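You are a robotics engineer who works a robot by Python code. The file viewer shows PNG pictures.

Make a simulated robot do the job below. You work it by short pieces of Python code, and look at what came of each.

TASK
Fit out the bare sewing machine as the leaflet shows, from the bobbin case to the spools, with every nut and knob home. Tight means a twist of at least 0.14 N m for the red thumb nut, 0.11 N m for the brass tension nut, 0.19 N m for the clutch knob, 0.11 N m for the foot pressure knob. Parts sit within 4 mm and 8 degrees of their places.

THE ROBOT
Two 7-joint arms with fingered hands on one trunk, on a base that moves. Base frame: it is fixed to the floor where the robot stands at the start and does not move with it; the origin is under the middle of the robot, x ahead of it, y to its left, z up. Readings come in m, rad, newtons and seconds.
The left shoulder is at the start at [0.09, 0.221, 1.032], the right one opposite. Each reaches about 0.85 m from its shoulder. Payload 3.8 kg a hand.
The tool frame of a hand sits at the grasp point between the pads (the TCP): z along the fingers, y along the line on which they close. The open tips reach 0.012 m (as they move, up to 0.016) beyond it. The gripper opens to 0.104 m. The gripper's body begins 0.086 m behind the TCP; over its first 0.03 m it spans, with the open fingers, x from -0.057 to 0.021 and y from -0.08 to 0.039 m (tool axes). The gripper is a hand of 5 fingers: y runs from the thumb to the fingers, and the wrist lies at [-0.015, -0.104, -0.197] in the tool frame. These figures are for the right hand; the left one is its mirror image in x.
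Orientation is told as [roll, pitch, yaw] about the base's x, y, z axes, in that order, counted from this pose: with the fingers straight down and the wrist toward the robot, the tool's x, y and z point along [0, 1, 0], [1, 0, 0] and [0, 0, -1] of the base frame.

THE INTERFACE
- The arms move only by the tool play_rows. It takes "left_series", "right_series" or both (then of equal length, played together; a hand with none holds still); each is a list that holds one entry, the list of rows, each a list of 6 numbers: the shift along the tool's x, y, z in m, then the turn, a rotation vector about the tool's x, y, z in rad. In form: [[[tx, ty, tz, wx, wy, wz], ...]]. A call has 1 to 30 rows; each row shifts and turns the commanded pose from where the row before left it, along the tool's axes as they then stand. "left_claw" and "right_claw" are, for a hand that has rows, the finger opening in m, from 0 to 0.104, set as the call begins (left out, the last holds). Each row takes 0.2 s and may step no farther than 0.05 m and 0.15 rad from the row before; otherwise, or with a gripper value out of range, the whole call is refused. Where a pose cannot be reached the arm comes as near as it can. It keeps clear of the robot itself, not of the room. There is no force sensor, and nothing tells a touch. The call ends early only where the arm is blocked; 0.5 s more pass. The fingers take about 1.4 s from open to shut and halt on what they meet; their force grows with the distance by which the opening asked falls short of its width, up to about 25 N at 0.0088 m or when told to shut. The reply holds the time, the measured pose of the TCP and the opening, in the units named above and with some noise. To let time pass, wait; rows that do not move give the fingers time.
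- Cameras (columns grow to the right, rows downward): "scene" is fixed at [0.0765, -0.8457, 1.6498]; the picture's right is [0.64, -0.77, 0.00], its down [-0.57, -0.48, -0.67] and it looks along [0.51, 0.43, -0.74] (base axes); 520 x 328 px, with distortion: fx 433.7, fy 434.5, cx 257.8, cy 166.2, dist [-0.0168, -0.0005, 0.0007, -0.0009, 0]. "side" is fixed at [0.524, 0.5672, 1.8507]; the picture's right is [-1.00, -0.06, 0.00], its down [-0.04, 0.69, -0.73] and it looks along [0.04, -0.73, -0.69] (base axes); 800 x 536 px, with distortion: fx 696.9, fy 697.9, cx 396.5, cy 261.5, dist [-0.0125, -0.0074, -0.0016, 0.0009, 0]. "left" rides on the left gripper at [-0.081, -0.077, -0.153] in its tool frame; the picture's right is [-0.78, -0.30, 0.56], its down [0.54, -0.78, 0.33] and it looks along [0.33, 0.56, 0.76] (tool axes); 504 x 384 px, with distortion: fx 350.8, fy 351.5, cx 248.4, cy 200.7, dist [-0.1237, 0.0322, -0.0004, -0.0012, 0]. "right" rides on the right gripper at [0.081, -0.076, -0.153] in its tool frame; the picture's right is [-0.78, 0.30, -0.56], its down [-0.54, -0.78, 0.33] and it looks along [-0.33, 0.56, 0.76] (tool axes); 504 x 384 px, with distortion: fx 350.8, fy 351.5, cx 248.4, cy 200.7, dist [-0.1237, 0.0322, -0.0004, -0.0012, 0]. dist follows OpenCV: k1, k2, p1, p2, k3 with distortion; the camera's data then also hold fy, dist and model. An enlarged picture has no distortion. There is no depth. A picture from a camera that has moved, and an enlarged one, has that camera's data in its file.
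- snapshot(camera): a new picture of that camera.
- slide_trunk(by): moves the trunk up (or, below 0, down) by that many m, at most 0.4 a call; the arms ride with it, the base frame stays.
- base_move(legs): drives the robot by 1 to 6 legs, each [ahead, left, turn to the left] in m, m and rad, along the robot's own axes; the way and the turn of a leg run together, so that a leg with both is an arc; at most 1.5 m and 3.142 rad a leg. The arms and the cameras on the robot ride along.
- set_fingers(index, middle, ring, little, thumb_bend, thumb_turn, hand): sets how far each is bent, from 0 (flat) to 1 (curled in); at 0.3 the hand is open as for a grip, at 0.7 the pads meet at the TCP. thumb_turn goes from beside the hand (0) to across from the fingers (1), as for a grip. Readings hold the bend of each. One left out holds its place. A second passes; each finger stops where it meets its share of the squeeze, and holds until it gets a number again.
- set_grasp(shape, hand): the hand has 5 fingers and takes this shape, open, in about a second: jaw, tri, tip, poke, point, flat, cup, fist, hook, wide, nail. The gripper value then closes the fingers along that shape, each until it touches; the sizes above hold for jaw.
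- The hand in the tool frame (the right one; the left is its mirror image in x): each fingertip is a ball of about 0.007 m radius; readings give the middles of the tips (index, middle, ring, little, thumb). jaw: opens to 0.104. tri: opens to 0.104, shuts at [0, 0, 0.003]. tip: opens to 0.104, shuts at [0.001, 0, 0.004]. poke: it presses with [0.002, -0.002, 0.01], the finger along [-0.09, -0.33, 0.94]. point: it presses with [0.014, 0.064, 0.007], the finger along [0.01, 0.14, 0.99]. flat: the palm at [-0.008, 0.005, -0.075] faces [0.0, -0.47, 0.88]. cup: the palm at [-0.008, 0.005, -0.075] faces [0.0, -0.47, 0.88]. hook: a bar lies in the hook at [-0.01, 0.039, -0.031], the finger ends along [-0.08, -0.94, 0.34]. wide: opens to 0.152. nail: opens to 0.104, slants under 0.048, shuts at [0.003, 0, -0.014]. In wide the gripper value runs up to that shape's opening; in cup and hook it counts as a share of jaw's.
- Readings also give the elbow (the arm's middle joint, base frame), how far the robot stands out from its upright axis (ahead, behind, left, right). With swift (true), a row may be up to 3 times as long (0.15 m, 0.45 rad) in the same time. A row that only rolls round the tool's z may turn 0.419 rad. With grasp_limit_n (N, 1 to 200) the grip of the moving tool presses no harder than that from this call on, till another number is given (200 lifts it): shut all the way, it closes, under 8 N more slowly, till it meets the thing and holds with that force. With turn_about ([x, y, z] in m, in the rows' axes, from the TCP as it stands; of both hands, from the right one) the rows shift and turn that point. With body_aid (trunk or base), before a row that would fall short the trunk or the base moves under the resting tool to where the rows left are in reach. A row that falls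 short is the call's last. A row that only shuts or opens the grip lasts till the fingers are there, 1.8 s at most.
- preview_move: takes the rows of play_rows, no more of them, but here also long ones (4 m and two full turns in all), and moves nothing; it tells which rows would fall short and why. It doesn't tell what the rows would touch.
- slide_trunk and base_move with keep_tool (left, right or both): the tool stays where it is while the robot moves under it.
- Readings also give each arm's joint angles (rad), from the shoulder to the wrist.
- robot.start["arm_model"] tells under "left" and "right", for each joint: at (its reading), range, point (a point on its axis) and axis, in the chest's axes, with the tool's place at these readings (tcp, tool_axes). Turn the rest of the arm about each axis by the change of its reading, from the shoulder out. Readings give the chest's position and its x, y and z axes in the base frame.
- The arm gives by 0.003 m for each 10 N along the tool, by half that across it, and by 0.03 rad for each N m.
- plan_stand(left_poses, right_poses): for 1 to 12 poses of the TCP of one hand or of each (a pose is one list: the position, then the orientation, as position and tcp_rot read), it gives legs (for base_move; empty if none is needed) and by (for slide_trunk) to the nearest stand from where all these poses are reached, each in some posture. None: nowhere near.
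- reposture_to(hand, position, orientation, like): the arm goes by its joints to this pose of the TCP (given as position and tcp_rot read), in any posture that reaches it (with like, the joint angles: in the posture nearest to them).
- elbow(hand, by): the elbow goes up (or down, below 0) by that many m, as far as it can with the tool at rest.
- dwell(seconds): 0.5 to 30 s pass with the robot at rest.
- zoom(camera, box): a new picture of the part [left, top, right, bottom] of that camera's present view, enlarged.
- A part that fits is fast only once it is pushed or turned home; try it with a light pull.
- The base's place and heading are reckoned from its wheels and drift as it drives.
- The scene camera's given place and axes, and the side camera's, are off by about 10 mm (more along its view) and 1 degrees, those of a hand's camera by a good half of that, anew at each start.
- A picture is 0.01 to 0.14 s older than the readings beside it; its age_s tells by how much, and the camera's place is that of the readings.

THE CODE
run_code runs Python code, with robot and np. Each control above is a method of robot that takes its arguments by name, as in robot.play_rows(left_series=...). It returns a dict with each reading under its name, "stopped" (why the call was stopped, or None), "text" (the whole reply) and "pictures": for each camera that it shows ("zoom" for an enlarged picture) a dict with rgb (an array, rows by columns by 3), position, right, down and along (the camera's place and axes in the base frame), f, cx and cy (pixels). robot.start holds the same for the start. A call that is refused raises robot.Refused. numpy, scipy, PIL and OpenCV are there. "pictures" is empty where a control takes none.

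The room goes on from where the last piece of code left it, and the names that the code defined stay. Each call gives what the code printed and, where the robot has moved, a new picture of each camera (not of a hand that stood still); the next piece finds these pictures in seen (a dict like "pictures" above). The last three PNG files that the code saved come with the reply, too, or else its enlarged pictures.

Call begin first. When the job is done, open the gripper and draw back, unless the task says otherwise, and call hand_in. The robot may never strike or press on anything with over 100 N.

Request:
begin()

```text
The code runs in /workdir/runs/start0.
time_s: 0.0
left_position: [0.5414, 0.0434, 1.1877]
left_tcp_rot: [0.002, 0.001, 0.001]
left_grip_width: 0.1035
left_shape: jaw
left_bend: [0.3, 0.3, 0.3, 0.3, 0.3, 0.97]
left_fingertips: [[-0.0063, 0.0579, 0.0032], [0.011, 0.0593, 0.0031], [0.0284, 0.0604, -0.0001], [0.0432, 0.0574, -0.0182], [0.0006, -0.0592, 0.0021]]
left_joint angles: [2.248, 0.286, -0.972, 1.358, 1.187, -2.011, 0.911]
left_elbow: [0.347, 0.2797, 1.158]
right_position: [0.4314, -0.4076, 1.2454]
right_tcp_rot: [0.0, -0.002, 0.001]
right_grip_width: 0.1038
right_shape: jaw
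right_bend: [0.3, 0.3, 0.3, 0.3, 0.3, 0.97]
right_fingertips: [[0.0058, 0.0583, 0.0032], [-0.011, 0.0587, 0.0041], [-0.0279, 0.0585, -0.0004], [-0.0429, 0.0578, -0.0195], [-0.0001, -0.0592, 0.0014]]
right_joint angles: [2.775, 1.133, -1.393, 1.384, 1.611, -2.011, 0.272]
right_elbow: [0.1763, -0.4776, 1.1574]
trunk travel left (down, up): [-0.125, 0.331]
robot x, y, heading: [-0.0012, -0.0008, 0.0]
stands out: [0.617, 0.316, 0.359, 0.534]
chest position: [0.0517, 0.0, 1.0434]
chest axes: [[0.9593, 0.0, -0.2825], [0.0, 1.0, 0.0001], [0.2825, -0.0001, 0.9593]]
at 0 s; pictures: scene, right, left, side
```

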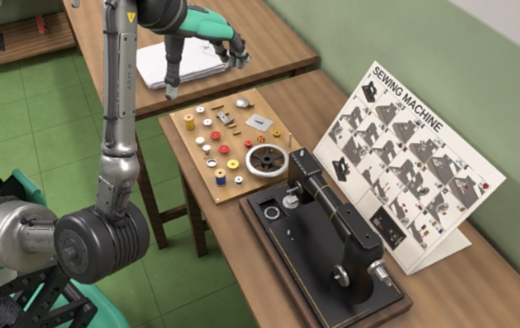

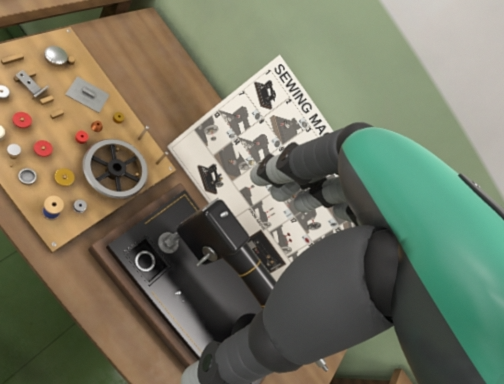

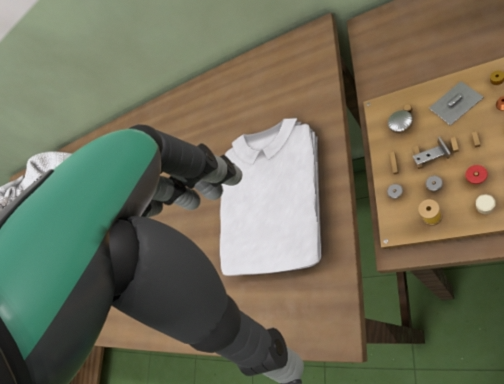

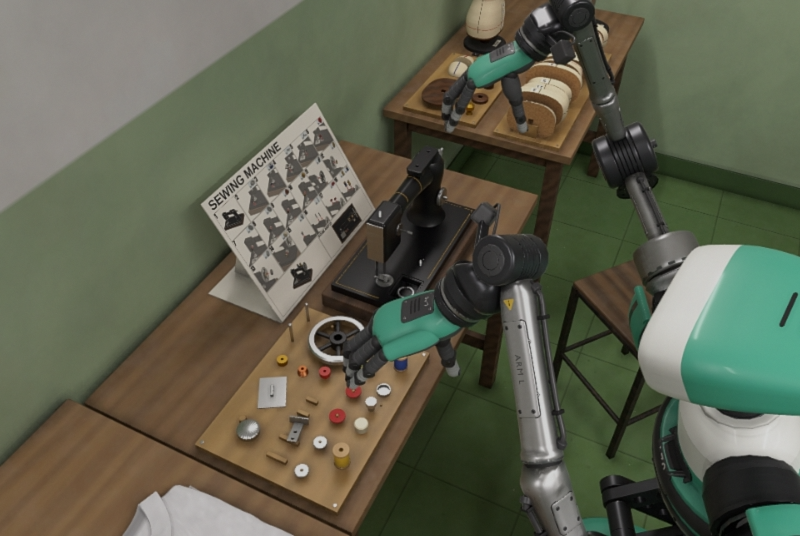

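```python
import os, json
print(os.getcwd())
print(robot.start.keys())
for k,v in robot.start['pictures'].items():
    print(k, {a:(b if a!='rgb' else b.shape) for a,b in v.items()})
print(robot.start['arm_model'])
r=robot.zoom(camera='scene', box=[305,55,510,280])
print(r['text'])
```

```text
/workdir/runs/start0
dict_keys(['stopped', 'text', 'time_s', 'left_position', 'left_tcp_rot', 'left_grip_width', 'left_shape', 'left_bend', 'left_fingertips', 'left_joint angles', 'left_elbow', 'right_position', 'right_tcp_rot', 'right_grip_width', 'right_shape', 'right_bend', 'right_fingertips', 'right_joint angles', 'right_elbow', 'trunk travel left (down, up)', 'robot x, y, heading', 'stands out', 'chest position', 'chest axes', 'pictures', 'arm_model'])
scene {'position': array([ 0.0765, -0.8457,  1.6498]), 'right': array([ 0.6428, -0.7661,  0.    ]), 'down': array([-0.5682, -0.4767, -0.6707]), 'along': array([ 0.5138,  0.4311, -0.7417]), 'f': 433.7, 'cx': 257.8, 'cy': 166.2, 'fy': 434.5, 'dist': array([-0.0168, -0.0005,  0.0007, -0.0009,  0.    ]), 'model': 'radial', 'age_s': 0.063, 'rgb': (328, 520, 3)}
right {'position': array([ 0.3555, -0.3257,  1.3989]), 'right': array([ 0.2967, -0.7766,  0.5558]), 'down': array([-0.7764, -0.5351, -0.3331]), 'along': array([ 0.556 , -0.3328, -0.7616]), 'f': 350.8, 'cx': 248.4, 'cy': 200.7, 'fy': 351.5, 'dist': array([-0.1237,  0.0322, -0.0004, -0.0012,  0.    ]), 'model': 'radial', 'age_s': 0.027, 'rgb': (384, 504, 3)}
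left {'position': array([ 0.4635, -0.0366,  1.3386]), 'right': array([-0.2965, -0.7756, -0.5572]), 'down': array([-0.7772,  0.535 , -0.3313]), 'along': array([ 0.555 ,  0.3348, -0.7615]), 'f': 350.8, 'cx': 248.4, 'cy': 200.7, 'fy': 351.5, 'dist': array([-0.1237,  0.0322, -0.0004, -0.0012,  0.    ]), 'model': 'radial', 'age_s': 0.016, 'rgb': (384, 504, 3)}
side {'position': array([0.524 , 0.5672, 1.8507]), 'right': array([-0.9983, -0.0591,  0.    ]), 'down': array([-0.0406,  0.686 , -0.7264]), 'along': array([ 0.0429, -0.7252, -0.6872]), 'f': 696.9, 'cx': 396.5, 'cy': 261.5, 'fy': 697.9, 'dist': array([-0.0125, -0.0074, -0.0016,  0.0009,  0.    ]), 'model': 'radial', 'age_s': 0.047, 'rgb': (536, 800, 3)}
{'left': {'at': [2.24729, 0.28623, -0.97197, 1.35822, 1.18717, -2.0101, 0.91159], 'range': [[-1.15192, 2.96706], [-0.40143, 2.56563], [-2.56563, 2.56563], [0.03491, 2.51327], [-2.86234, 2.86234], [-2.00713, 2.00713], [-3.00197, 3.00197]], 'point': [[0.0396, 0.1522, 0.0002], [0.0396, 0.2212, 0.0002], [0.1051, 0.2459, 0.0528], [0.2529, 0.2802, 0.1929], [0.2746, 0.2183, 0.28], [0.2725, 0.0588, 0.436], [0.3166, 0.0588, 0.4031]], 'axis': [[0.0, -1.0, 0.0001], [-0.6263, 0.0001, 0.7796], [-0.7479, -0.2823, -0.6008], [0.6414, -0.5409, -0.5442], [0.0097, 0.7149, -0.6991], [-0.4713, -0.6134, -0.6338], [-0.8023, -0.0002, 0.5969]], 'slides': [False, False, False, False, False, False, False], 'tcp': [0.4282, 0.0438, 0.2761], 'tool_axes': [[-0.0008, 1.0, -0.0007], [0.9596, 0.001, 0.2815], [0.2815, -0.0004, -0.9596]]}, 'right': {'at': [2.77525, 1.13254, -1.39207, 1.38492, 1.61146, -2.0101, 0.27157], 'range': [[-1.15192, 2.96706], [-0.40143, 2.56563], [-2.56563, 2.56563], [0.03491, 2.51327], [-2.86234, 2.86234], [-2.00713, 2.00713], [-3.00197, 3.00197]], 'point': [[0.0396, -0.152, 0.0002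], [0.0396, -0.221, 0.0002], [0.0529, -0.3003, 0.0349], [0.0885, -0.4731, 0.1424], [0.1108, -0.4761, 0.2491], [0.1506, -0.4219, 0.4618], [0.1947, -0.4219, 0.429]], 'axis': [[0.0, -1.0, 0.0001], [0.9337, -0.0001, -0.3579], [0.1519, -0.9054, 0.3964], [-0.9765, -0.0754, 0.202], [0.1784, 0.2432, 0.9534], [0.1605, -0.9632, 0.2156], [0.8027, 0.0003, -0.5963]], 'slides': [False, False, False, False, False, False, False], 'tcp': [0.3064, -0.4069, 0.302], 'tool_axes': [[-0.0006, 1.0, -0.0003], [0.9593, 0.0007, 0.2822], [0.2822, -0.0001, -0.9593]]}}
1.45 times; it has an f, cx and cy of its own
at 0 s; pictures: 002_zoom.png
```

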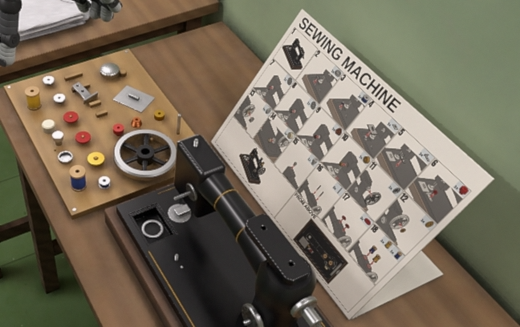

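```python
from PIL import Image
import cv2
def save(img,name,scale=1):
    im=Image.fromarray(np.asarray(img).astype(np.uint8))
    if scale!=1: im=im.resize((int(im.width*scale),int(im.height*scale)),Image.LANCZOS)
    im.save(name)
def Z(cam,box):
    r=robot.zoom(camera=cam,box=[int(b) for b in box])
    return r['pictures']['zoom']
a=Z('side',[195,95,385,325]); save(a['rgb'],'a.png',1.5)
b=Z('side',[200,100,333,189]); save(b['rgb'],'b.png',1.5)
print({k:v for k,v in b.items() if k!='rgb'}, b['rgb'].shape)
```

```text
{'position': array([0.524 , 0.5672, 1.8507]), 'right': array([-0.9983, -0.0591,  0.    ]), 'down': array([-0.0406,  0.686 , -0.7264]), 'along': array([ 0.0429, -0.7252, -0.6872]), 'f': 4179.7, 'cx': 1180.9, 'cy': 969.7, 'age_s': 0.047} (538, 800, 3)
at 0 s; pictures: a.png, b.png
```

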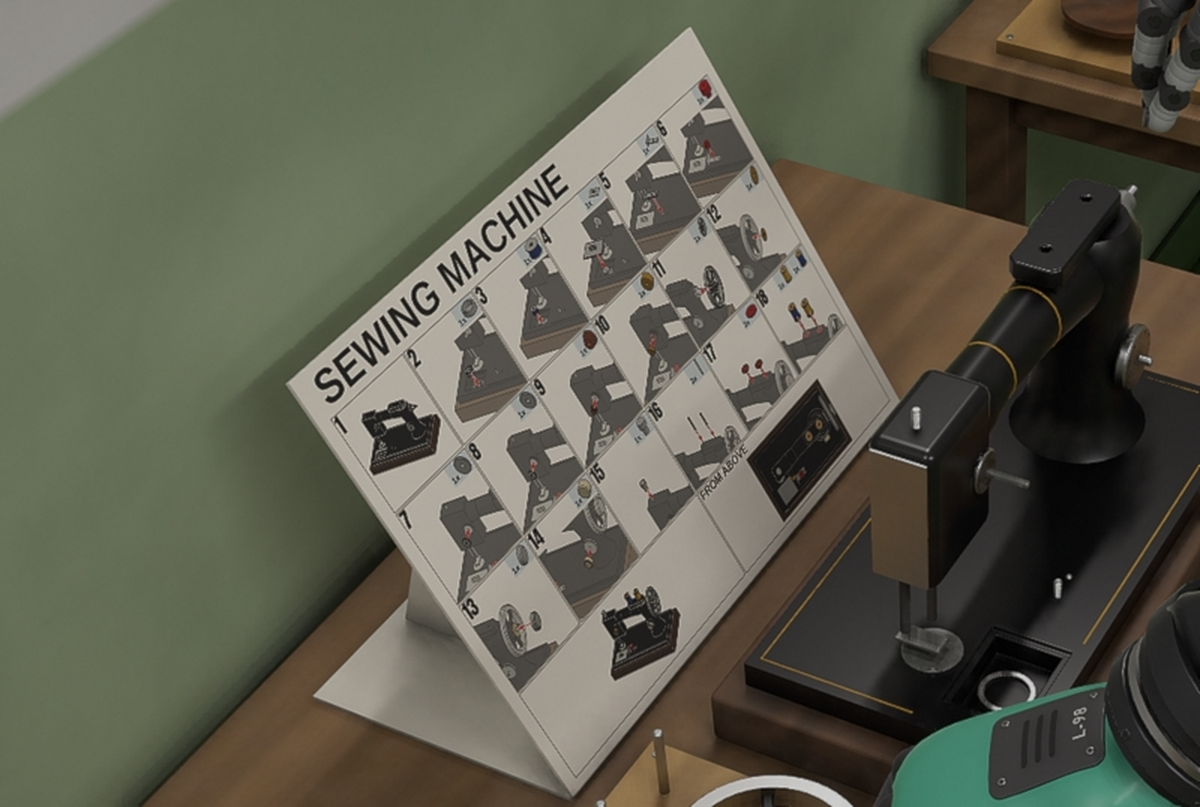

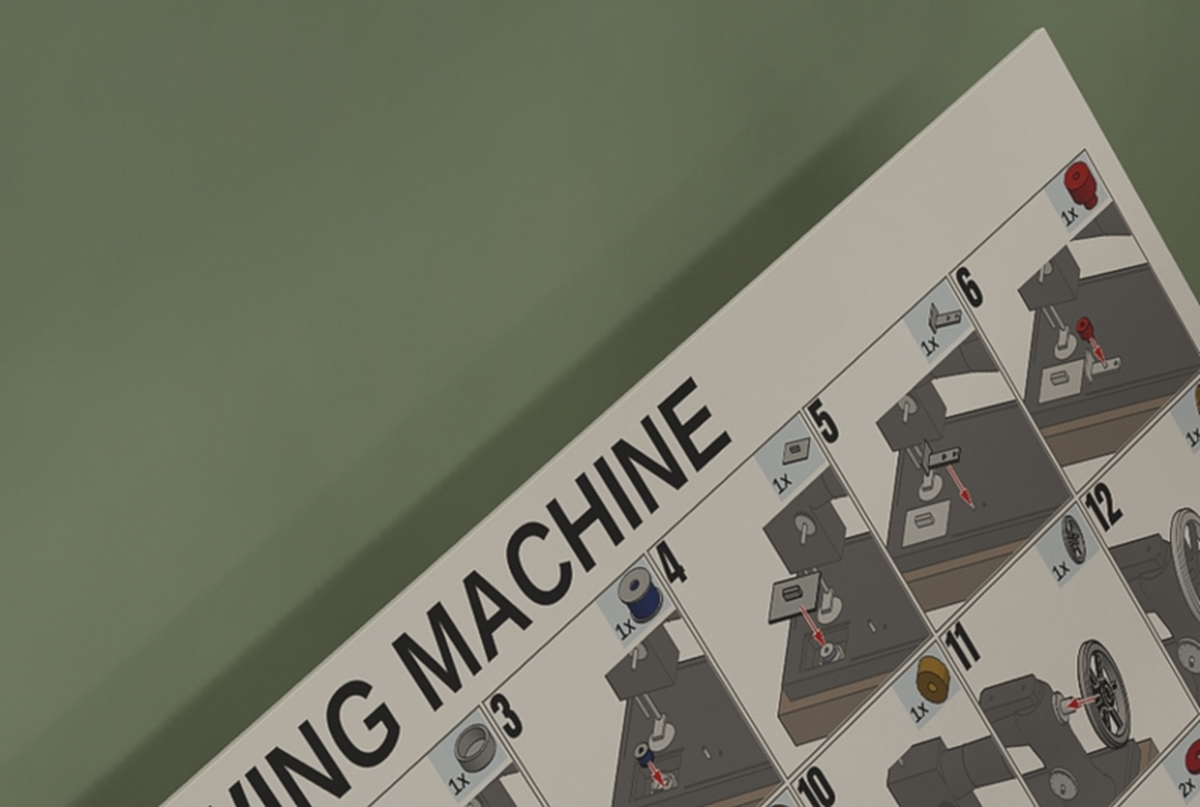

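```python
def ray(p,u,v):
    x=(u-p['cx'])/p['f']; y=(v-p['cy'])/p.get('fy',p['f'])
    if 'dist' in p and p['dist'] is not None:
        K=np.array([[p['f'],0,p['cx']],[0,p.get('fy',p['f']),p['cy']],[0,0,1]])
        q=cv2.undistortPoints(np.array([[[u,v]]],float),K,np.array(p['dist'],float))[0,0]
        x,y=q
    d=np.array(p['right'])*x+np.array(p['down'])*y+np.array(p['along'])
    return np.array(p['position']),d/np.linalg.norm(d)
def proj(p,P):
    P=np.atleast_2d(np.array(P,float))-p['position']
    z=P@p['along']; x=P@p['right']/z; y=P@p['down']/z
    if 'dist' in p and p['dist'] is not None:
        k1,k2,p1,p2,k3=p['dist']; r2=x*x+y*y
        s=1+k1*r2+k2*r2**2+k3*r2**3
        x,y=x*s+2*p1*x*y+p2*(r2+2*x*x), y*s+p1*(r2+2*y*y)+2*p2*x*y
    return np.stack([p['f']*x+p['cx'],p.get('fy',p['f'])*y+p['cy']],1)
def onz(p,u,v,z):
    o,d=ray(p,u,v); return o+d*(z-o[2])/d[2]
def tri(obs):
    A=np.zeros((3,3));b=np.zeros(3)
    rs=[ray(*o) for o in obs]
    for o,d in rs:
        M=np.eye(3)-np.outer(d,d);A+=M;b+=M@o
    P=np.linalg.solve(A,b)
    return P,[float(np.linalg.norm(np.cross(P-o,d))) for o,d in rs]
cs=np.array([(287,383),(690,27),(898,403),(572,796)])/1.5
rays=[ray(a,*c)[1] for c in cs]
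tiles=[]
for x0,y0 in [(200,100),(250,100),(195,165),(255,165),(215,240),(260,215)]:
    tiles.append(Z('side',[x0,y0,x0+133,y0+89]))
def rect(tiles,rays,W,H):
    out=np.zeros((H,W,3),np.uint8)
    for t in tiles:
        src=np.array([proj(t,t['position']+d)[0] for d in rays],np.float32)
        M=cv2.getPerspectiveTransform(src,np.float32([[0,0],[W,0],[W,H],[0,H]]))
        w=cv2.warpPerspective(t['rgb'],M,(W,H),flags=cv2.INTER_CUBIC)
        m=cv2.warpPerspective(np.ones(t['rgb'].shape[:2],np.uint8)*255,M,(W,H))
        m=cv2.erode(m,np.ones((7,7),np.uint8))>250
        out[m]=w[m]
    return out
L=rect(tiles,rays,2100,1500)
save(L[150:900,:1100],'a.png',1.3);save(L[150:900,1000:],'b.png',1.3);save(L[800:,:],'c.png',0.9)
```

```text
at 0 s; pictures: a.png, b.png, c.png
```

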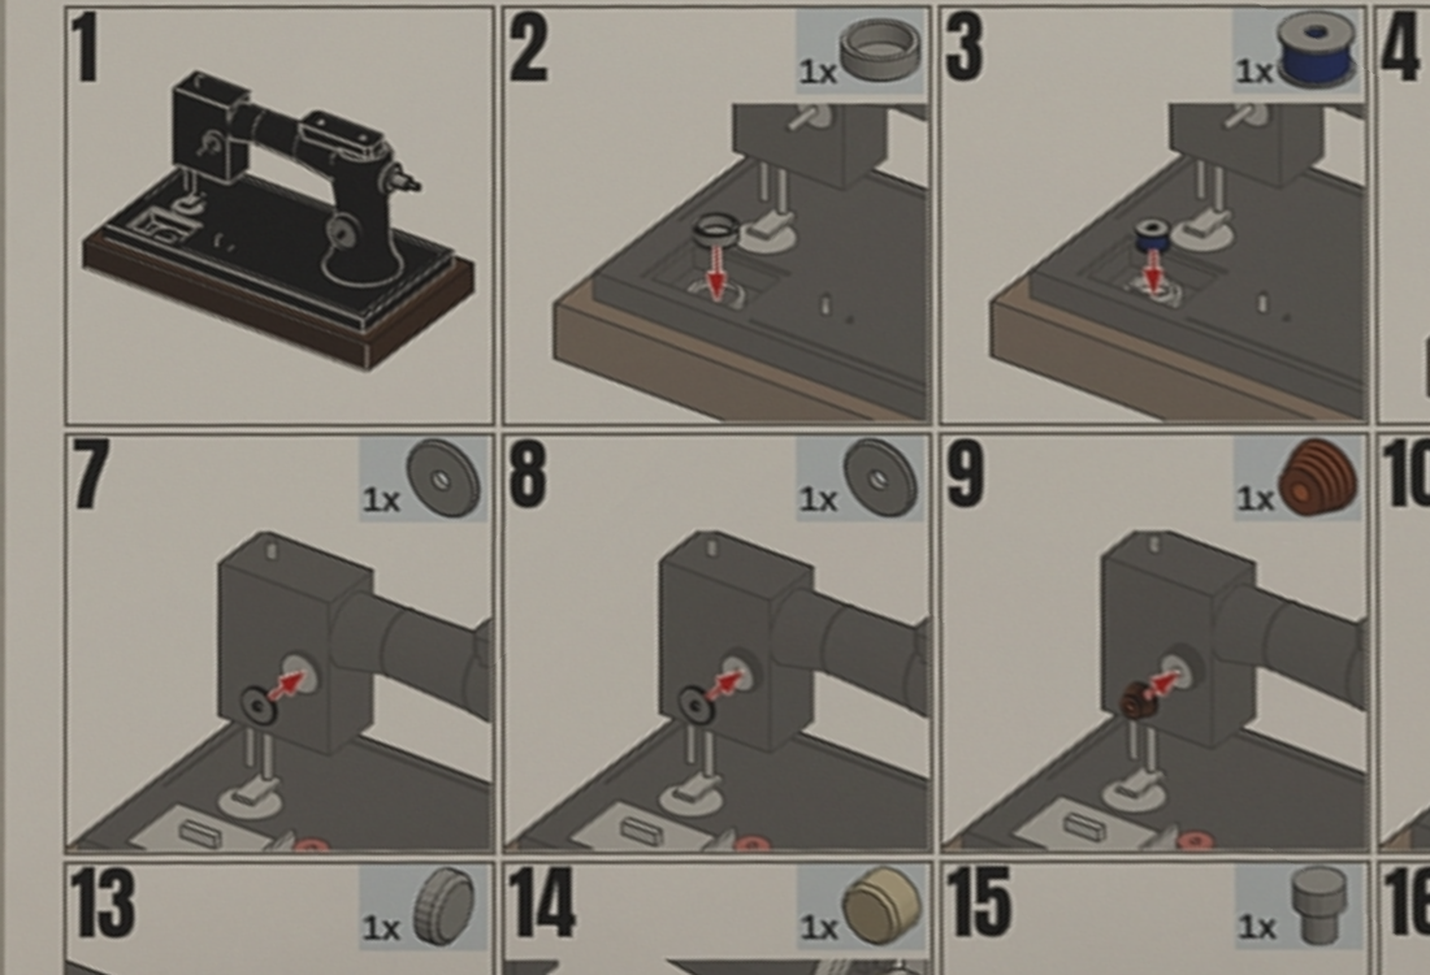

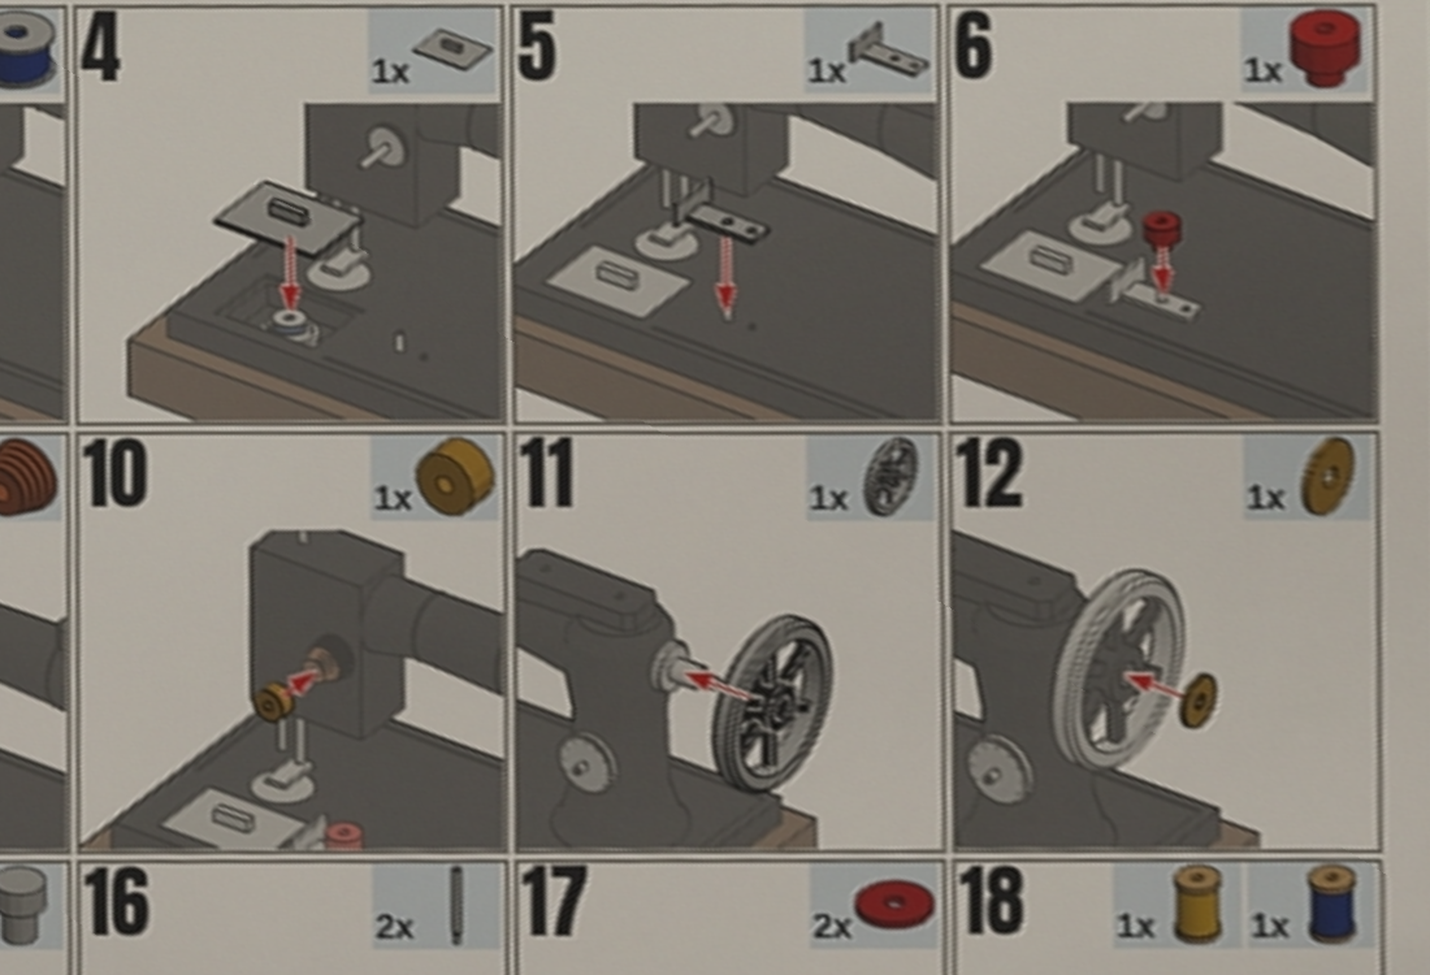

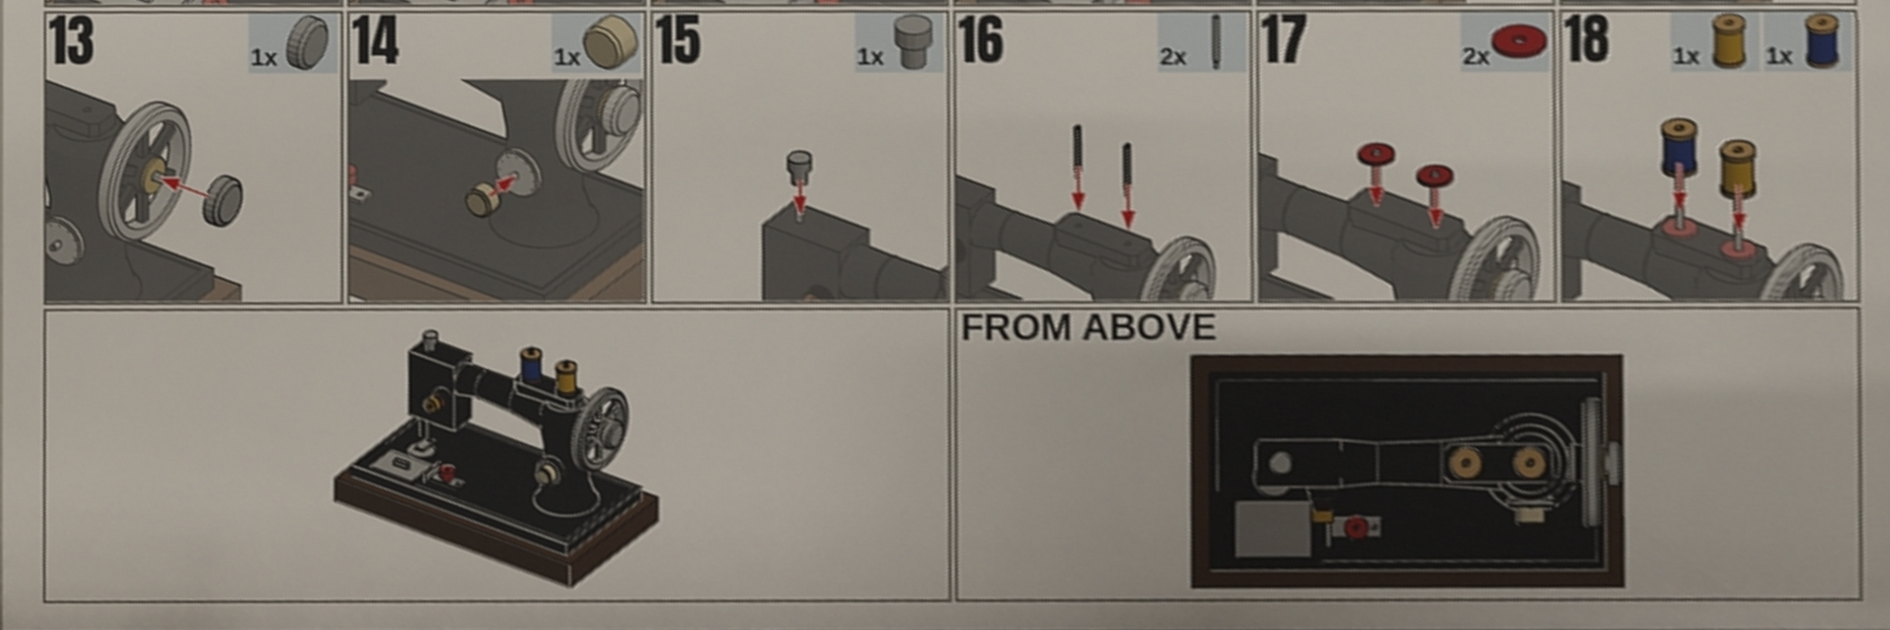

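```python
save(L,'leaflet.png')
t1=Z('side',[225,370,385,500]); save(t1['rgb'],'a.png',1.6)
t2=Z('scene',[170,85,300,205]); save(t2['rgb'],'b.png',2.4)
t3=Z('right',[0,30,190,250]); save(t3['rgb'],'c.png',2.4)
```

```text
at 0 s; pictures: a.png, b.png, c.png
```

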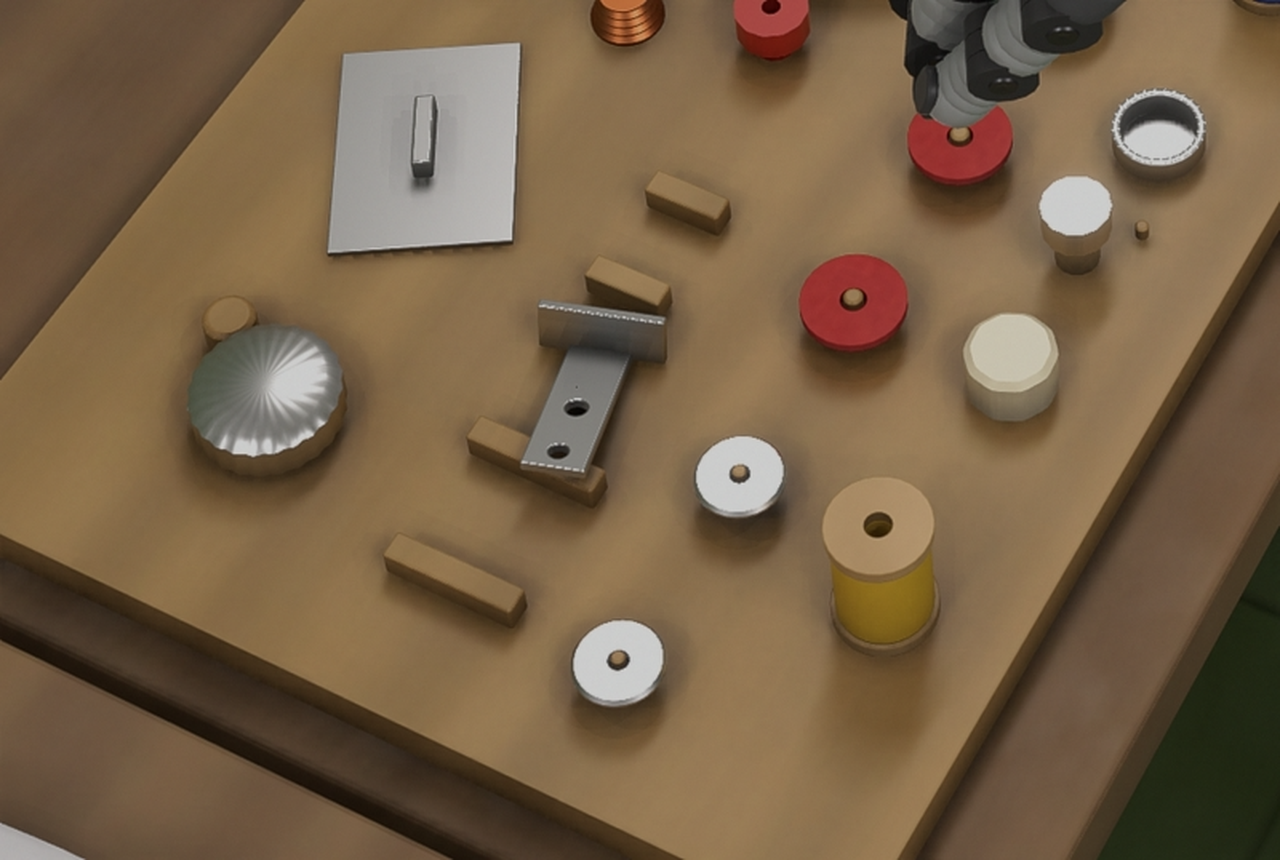

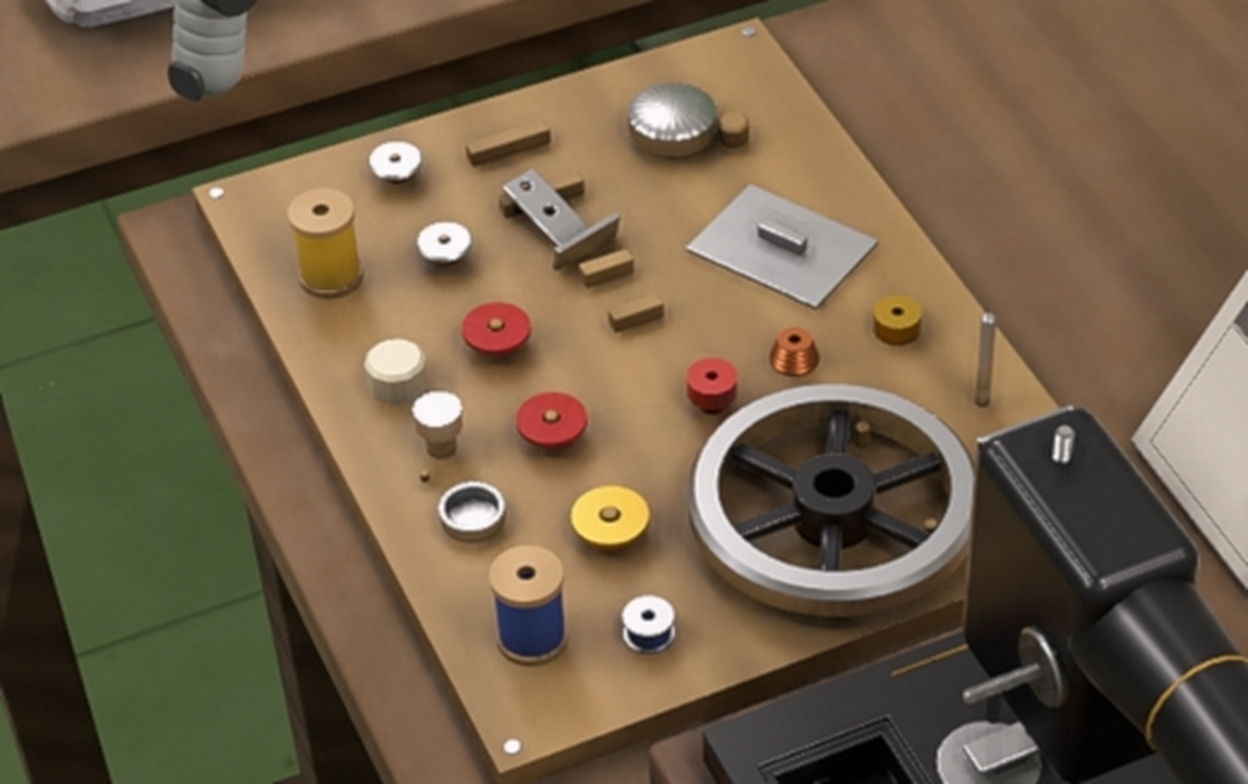

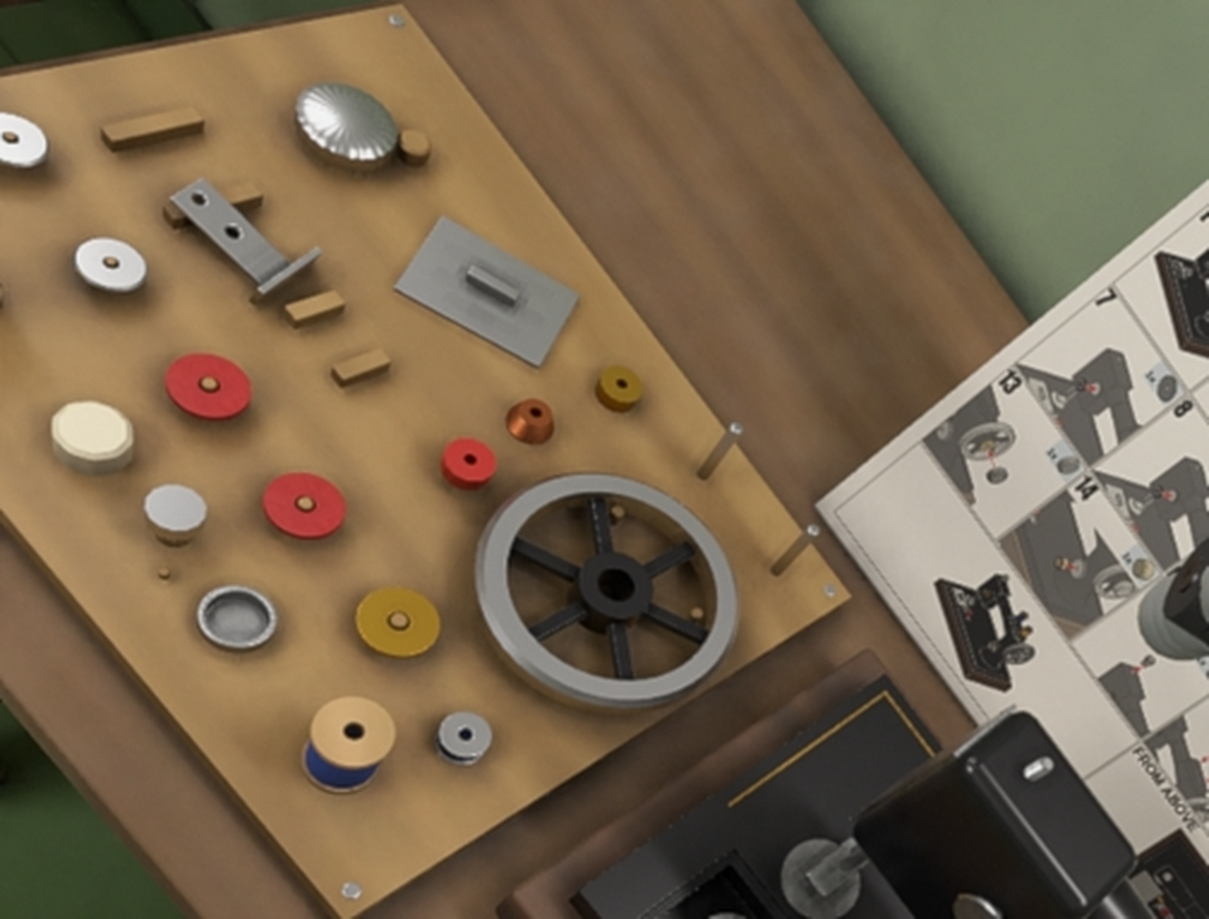

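```python
m1=Z('side',[315,140,485,320]); save(m1['rgb'],'a.png',1.8)
m2=Z('scene',[235,140,415,328]); save(m2['rgb'],'b.png',2.6)
m3=Z('right',[90,180,290,384]); save(m3['rgb'],'c.png',2.4)
for k,c in dict(side=[(225,370)],).items(): pass
P0=robot.start['pictures']
print(tri([(t1,739/1.6,473/1.6),(t2,444/2.4,240/2.4),(t3,111/2.4,262/2.4)]))
print(tri([(t1,853/1.6,298/1.6),(t2,495/2.4,324/2.4),(t3,209/2.4,383/2.4)]))
print(tri([(t1,771/1.6,7/1.6),(t2,711/2.4,376/2.4),(t3,470/2.4,459/2.4)]))
```

```text
(array([ 0.70549438, -0.09365934,  0.78014894]), [0.007324989523777155, 0.021952464898583084, 0.018722170750600196])
(array([ 0.68155563, -0.1504029 ,  0.77910769]), [0.007084813450671527, 0.020638797416654375, 0.017803297320936218])
(array([ 0.71793208, -0.24725632,  0.77987129]), [0.007759341331226319, 0.019182319558728796, 0.017031287011556914])
at 0 s; pictures: a.png, b.png, c.png
```

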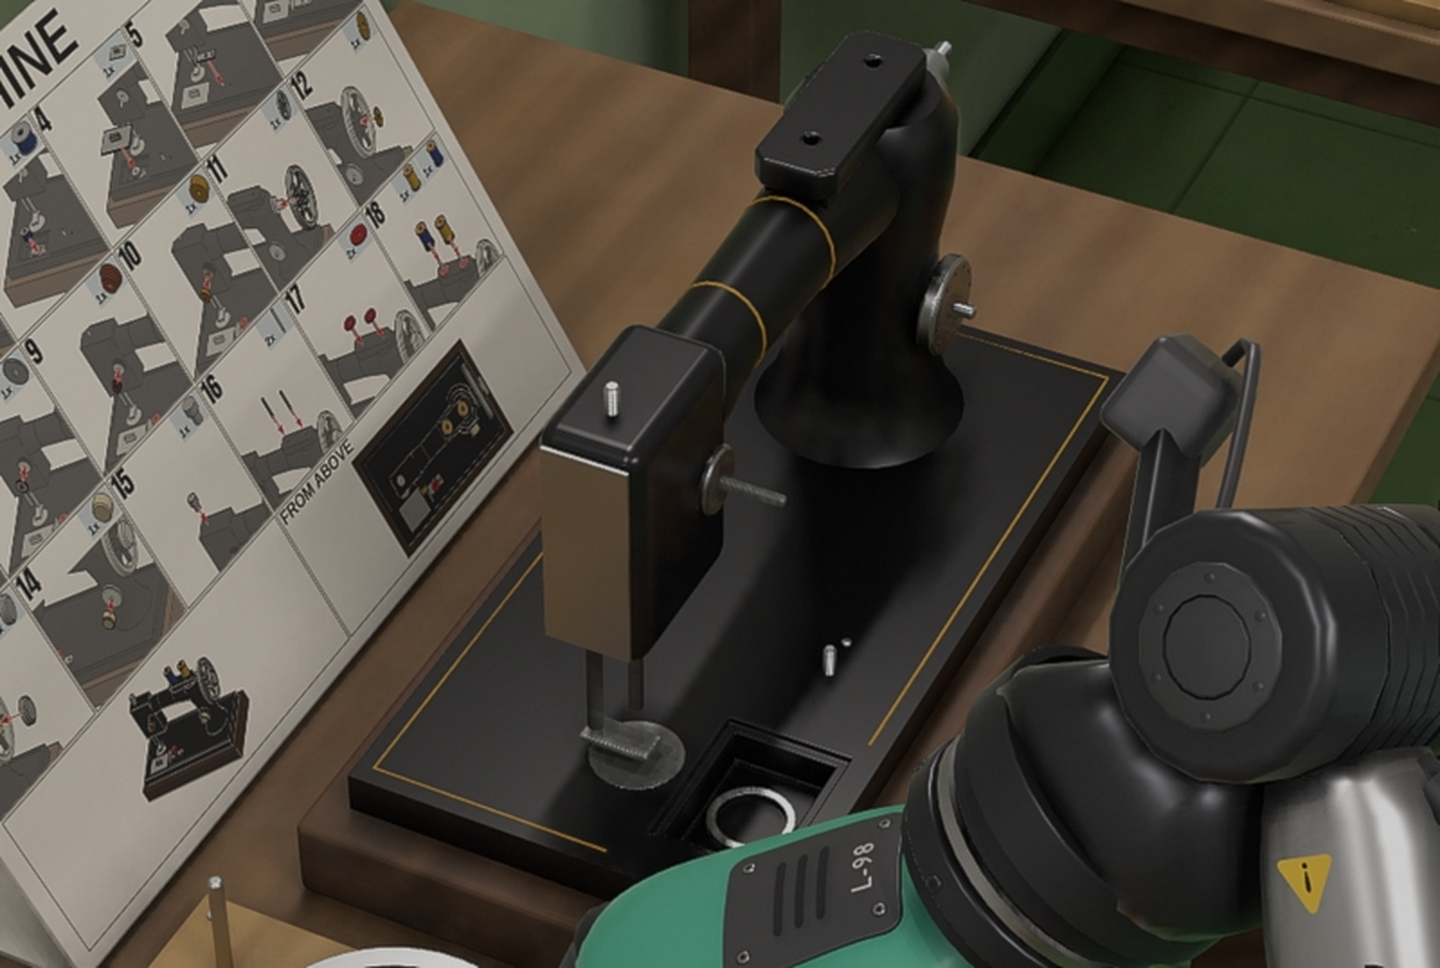

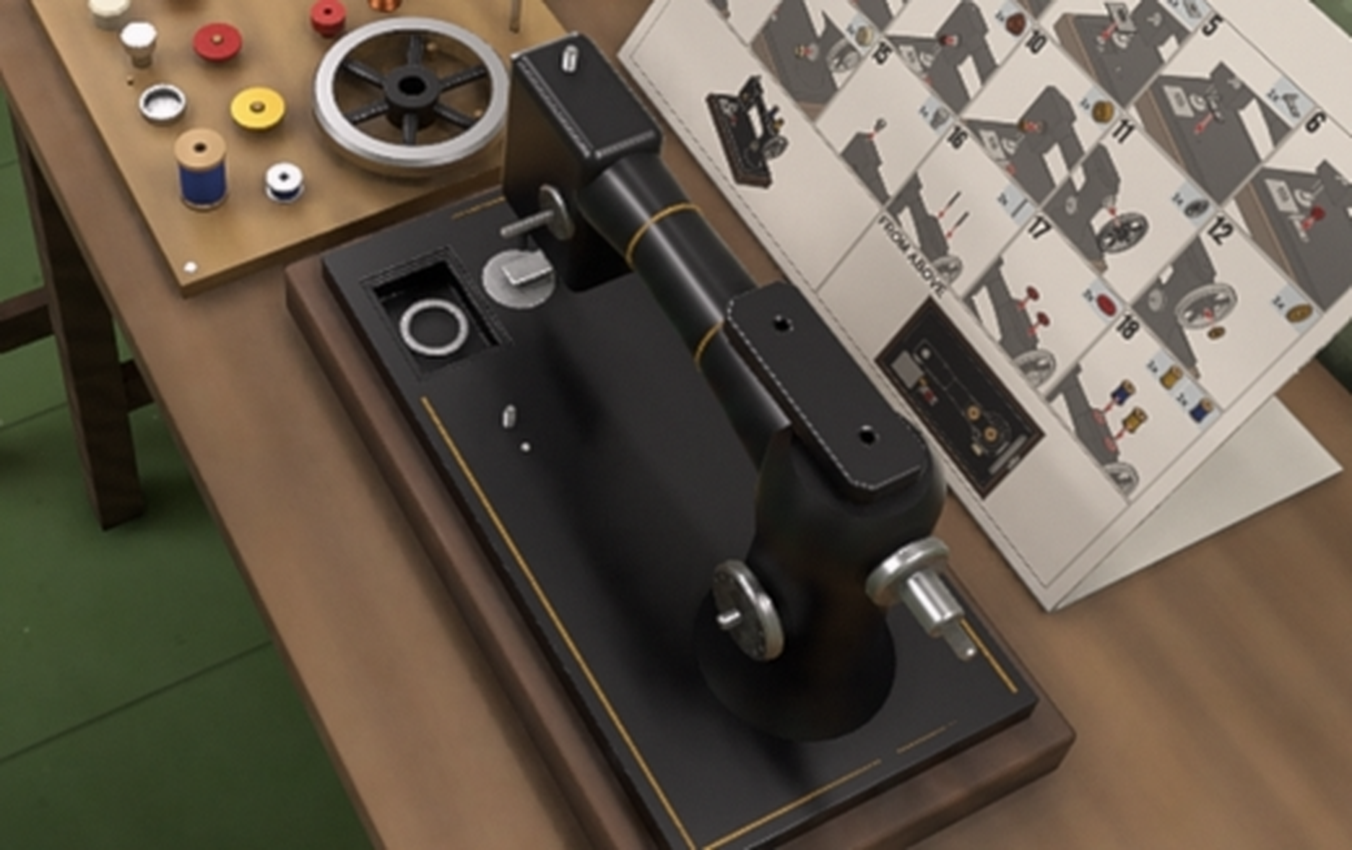

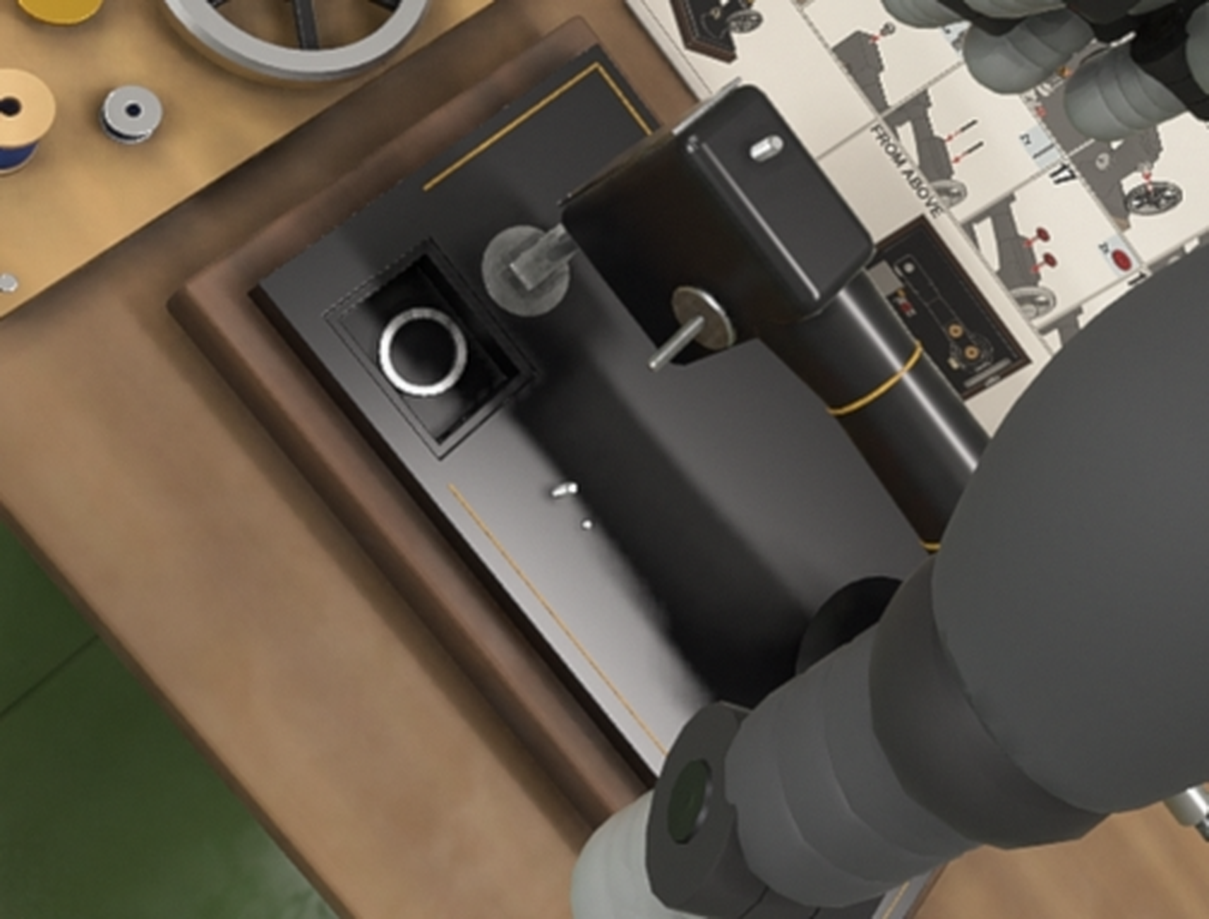

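```python
np.set_printoptions(precision=4,suppress=True,linewidth=160)
def T3(name,*obs):
    P,e=tri([(p,u/s,v/s) for p,s,u,v in obs]); print(name,P,np.round(e,4)); return P
S1=(m1,1.8);S2=(m2,2.6);S3=(m3,2.4)
rough={}
rough['pstud']=T3('press stud top',(*S1,612,385),(*S2,572,50),(*S3,774,145))
rough['tstud']=T3('tension tip',(*S1,785,499),(*S2,503,232),(*S3,654,364))
rough['gstud']=T3('guide stud top',(*S1,830,648),(*S2,510,408),(*S3,572,488))
rough['gpin']=T3('guide pin',(*S1,846,642),(*S2,525,446),(*S3,587,524))
rough['ring']=T3('ring',(*S1,750,818),(*S2,433,327),(*S3,422,351))
rough['h1']=T3('hole1',(*S1,812,138),(*S2,782,323))
rough['h2']=T3('hole2',(*S1,873,61),(*S2,869,435))
rough['shaft']=T3('shaft',(*S1,945,46),(*S2,968,652))
rough['dial']=T3('dial',(*S1,973,312),(*S2,722,621))
rough['c1']=T3('gold FR',(*S1,1106,378),(*S2,697,853))
rough['c2']=T3('gold BL',(*S1,375,769),(*S3,597,63))
for nm,c in zip('TL TR BR BL'.split(),range(4)):
    pass
sc=Z('scene',[305,55,510,280])
for nm,d,uv in zip('TL TR BR BL'.split(),rays,[(303,9),(494,178),(349,319),(210,140)]):
    q=proj(a,a['position']+d)[0]
    print(nm,tri([(a,*q),(sc,*uv)]))
```

```text
press stud top [ 0.6265 -0.4944  0.976 ] [0.0071 0.0126 0.0103]
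tension tip [ 0.5613 -0.5077  0.9116] [0.006  0.0119 0.0101]
guide stud top [ 0.541  -0.5335  0.8092] [0.005  0.0123 0.012 ]
guide pin [ 0.5343 -0.5495  0.7978] [0.0047 0.0119 0.0118]
ring [ 0.5697 -0.4591  0.7848] [0.0055 0.0136 0.0138]
hole1 [ 0.5577 -0.6617  0.9764] [0.0068 0.0068]
hole2 [ 0.5344 -0.7181  0.9749] [0.0062 0.0062]
shaft [ 0.5027 -0.792   0.932 ] [0.0045 0.0045]
dial [ 0.4874 -0.6969  0.8625] [0.0053 0.0053]
gold FR [ 0.424  -0.7375  0.7949] [0.0036 0.0036]
gold BL [ 0.7095 -0.4507  0.8149] [0.0022 0.0022]
TL (array([ 0.974 , -0.4721,  1.0093]), [0.011696297054509527, 0.011696297054509584])
TR (array([ 0.8037, -0.8628,  1.0051]), [0.008343267387405357, 0.008343267387405415])
BR (array([ 0.6644, -0.7972,  0.7388]), [0.0061885561737194915, 0.006188556173719497])
BL (array([ 0.8326, -0.4032,  0.7497]), [0.010515507913730921, 0.010515507913731114])
at 0 s; pictures: 017_zoom.png
```

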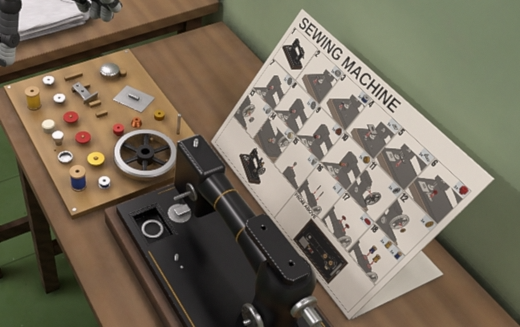

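```python
import time
from scipy.spatial.transform import Rotation as Rot
from scipy.optimize import least_squares
th=np.radians(-22.4)
RM=Rot.from_euler('z',th).as_matrix()
sd=P0['side']; scn=P0['scene']
for nm,u,v,z in [('stool leg',552,390,0),('stool leg2',610,455,0),('seat',574,283,0.45),('seat',640,350,0.45),('seat',634,262,.45),('table leg',487,385,0),('table corner',537,193,0.745),('table front',352,535,.745),('table corner L',85,403,.745),('base edge',657,440,0.25),('base edge',680,400,0.25)]:
    P=onz(sd,u,v,z); print(nm,P,RM.T@P)
for nm,u,v,z in [('base',130,320,0.25),('base',100,290,.25),('leg',200,255,0),('leg2',158,248,0),('tbl',160,118,.745),('tbl',260,327,.745)]:
    P=onz(scn,u,v,z); print(nm,P,RM.T@P)
for k,v in rough.items(): print(k,RM.T@v)
f1=Z('side',[500,230,800,536]); save(f1['rgb'],'a.png',1.3)
```

```text
stool leg [ 0.1013 -0.8116  0.    ] [ 0.403  -0.7118  0.    ]
stool leg2 [-0.0481 -0.5824  0.    ] [ 0.1775 -0.5568  0.    ]
seat [ 0.1042 -0.852   0.45  ] [ 0.421 -0.748  0.45 ]
seat [-0.0357 -0.616   0.45  ] [ 0.2017 -0.5832  0.45  ]
seat [-0.0819 -0.9493  0.45  ] [ 0.286  -0.9089  0.45  ]
table leg [ 0.3108 -0.8194  0.    ] [ 0.5996 -0.6392  0.    ]
table corner [ 0.247  -0.8767  0.745 ] [ 0.5624 -0.7165  0.745 ]
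table front [0.6274 0.0542 0.745 ] [0.5594 0.2892 0.745 ]
table corner L [ 1.1636 -0.172   0.745 ] [1.1413 0.2843 0.745 ]
base edge [-0.1019 -0.479   0.25  ] [ 0.0884 -0.4817  0.25  ]
base edge [-0.1922 -0.6113  0.25  ] [ 0.0553 -0.6384  0.25  ]
base [ 0.2515 -0.1481  0.25  ] [ 0.289  -0.0411  0.25  ]
base [0.2523 0.0158 0.25  ] [0.2273 0.1107 0.25  ]
leg [ 0.6622 -0.0277  0.    ] [0.6227 0.2268 0.    ]
leg2 [0.5684 0.1382 0.    ] [0.4728 0.3444 0.    ]
tbl [0.6622 0.0451 0.745 ] [0.595 0.294 0.745]
tbl [ 0.3566 -0.6169  0.745 ] [ 0.5648 -0.4345  0.745 ]
pstud [ 0.7676 -0.2183  0.976 ]
tstud [ 0.7124 -0.2555  0.9116]
gstud [ 0.7035 -0.2871  0.8092]
gpin [ 0.7034 -0.3044  0.7978]
ring [ 0.7016 -0.2073  0.7848]
h1 [ 0.7678 -0.3992  0.9764]
h2 [ 0.7677 -0.4603  0.9749]
shaft [ 0.7666 -0.5407  0.932 ]
dial [ 0.7162 -0.4585  0.8625]
c1 [ 0.6731 -0.5203  0.7949]
c2 [ 0.8277 -0.1463  0.8149]
at 0 s; pictures: a.png
```

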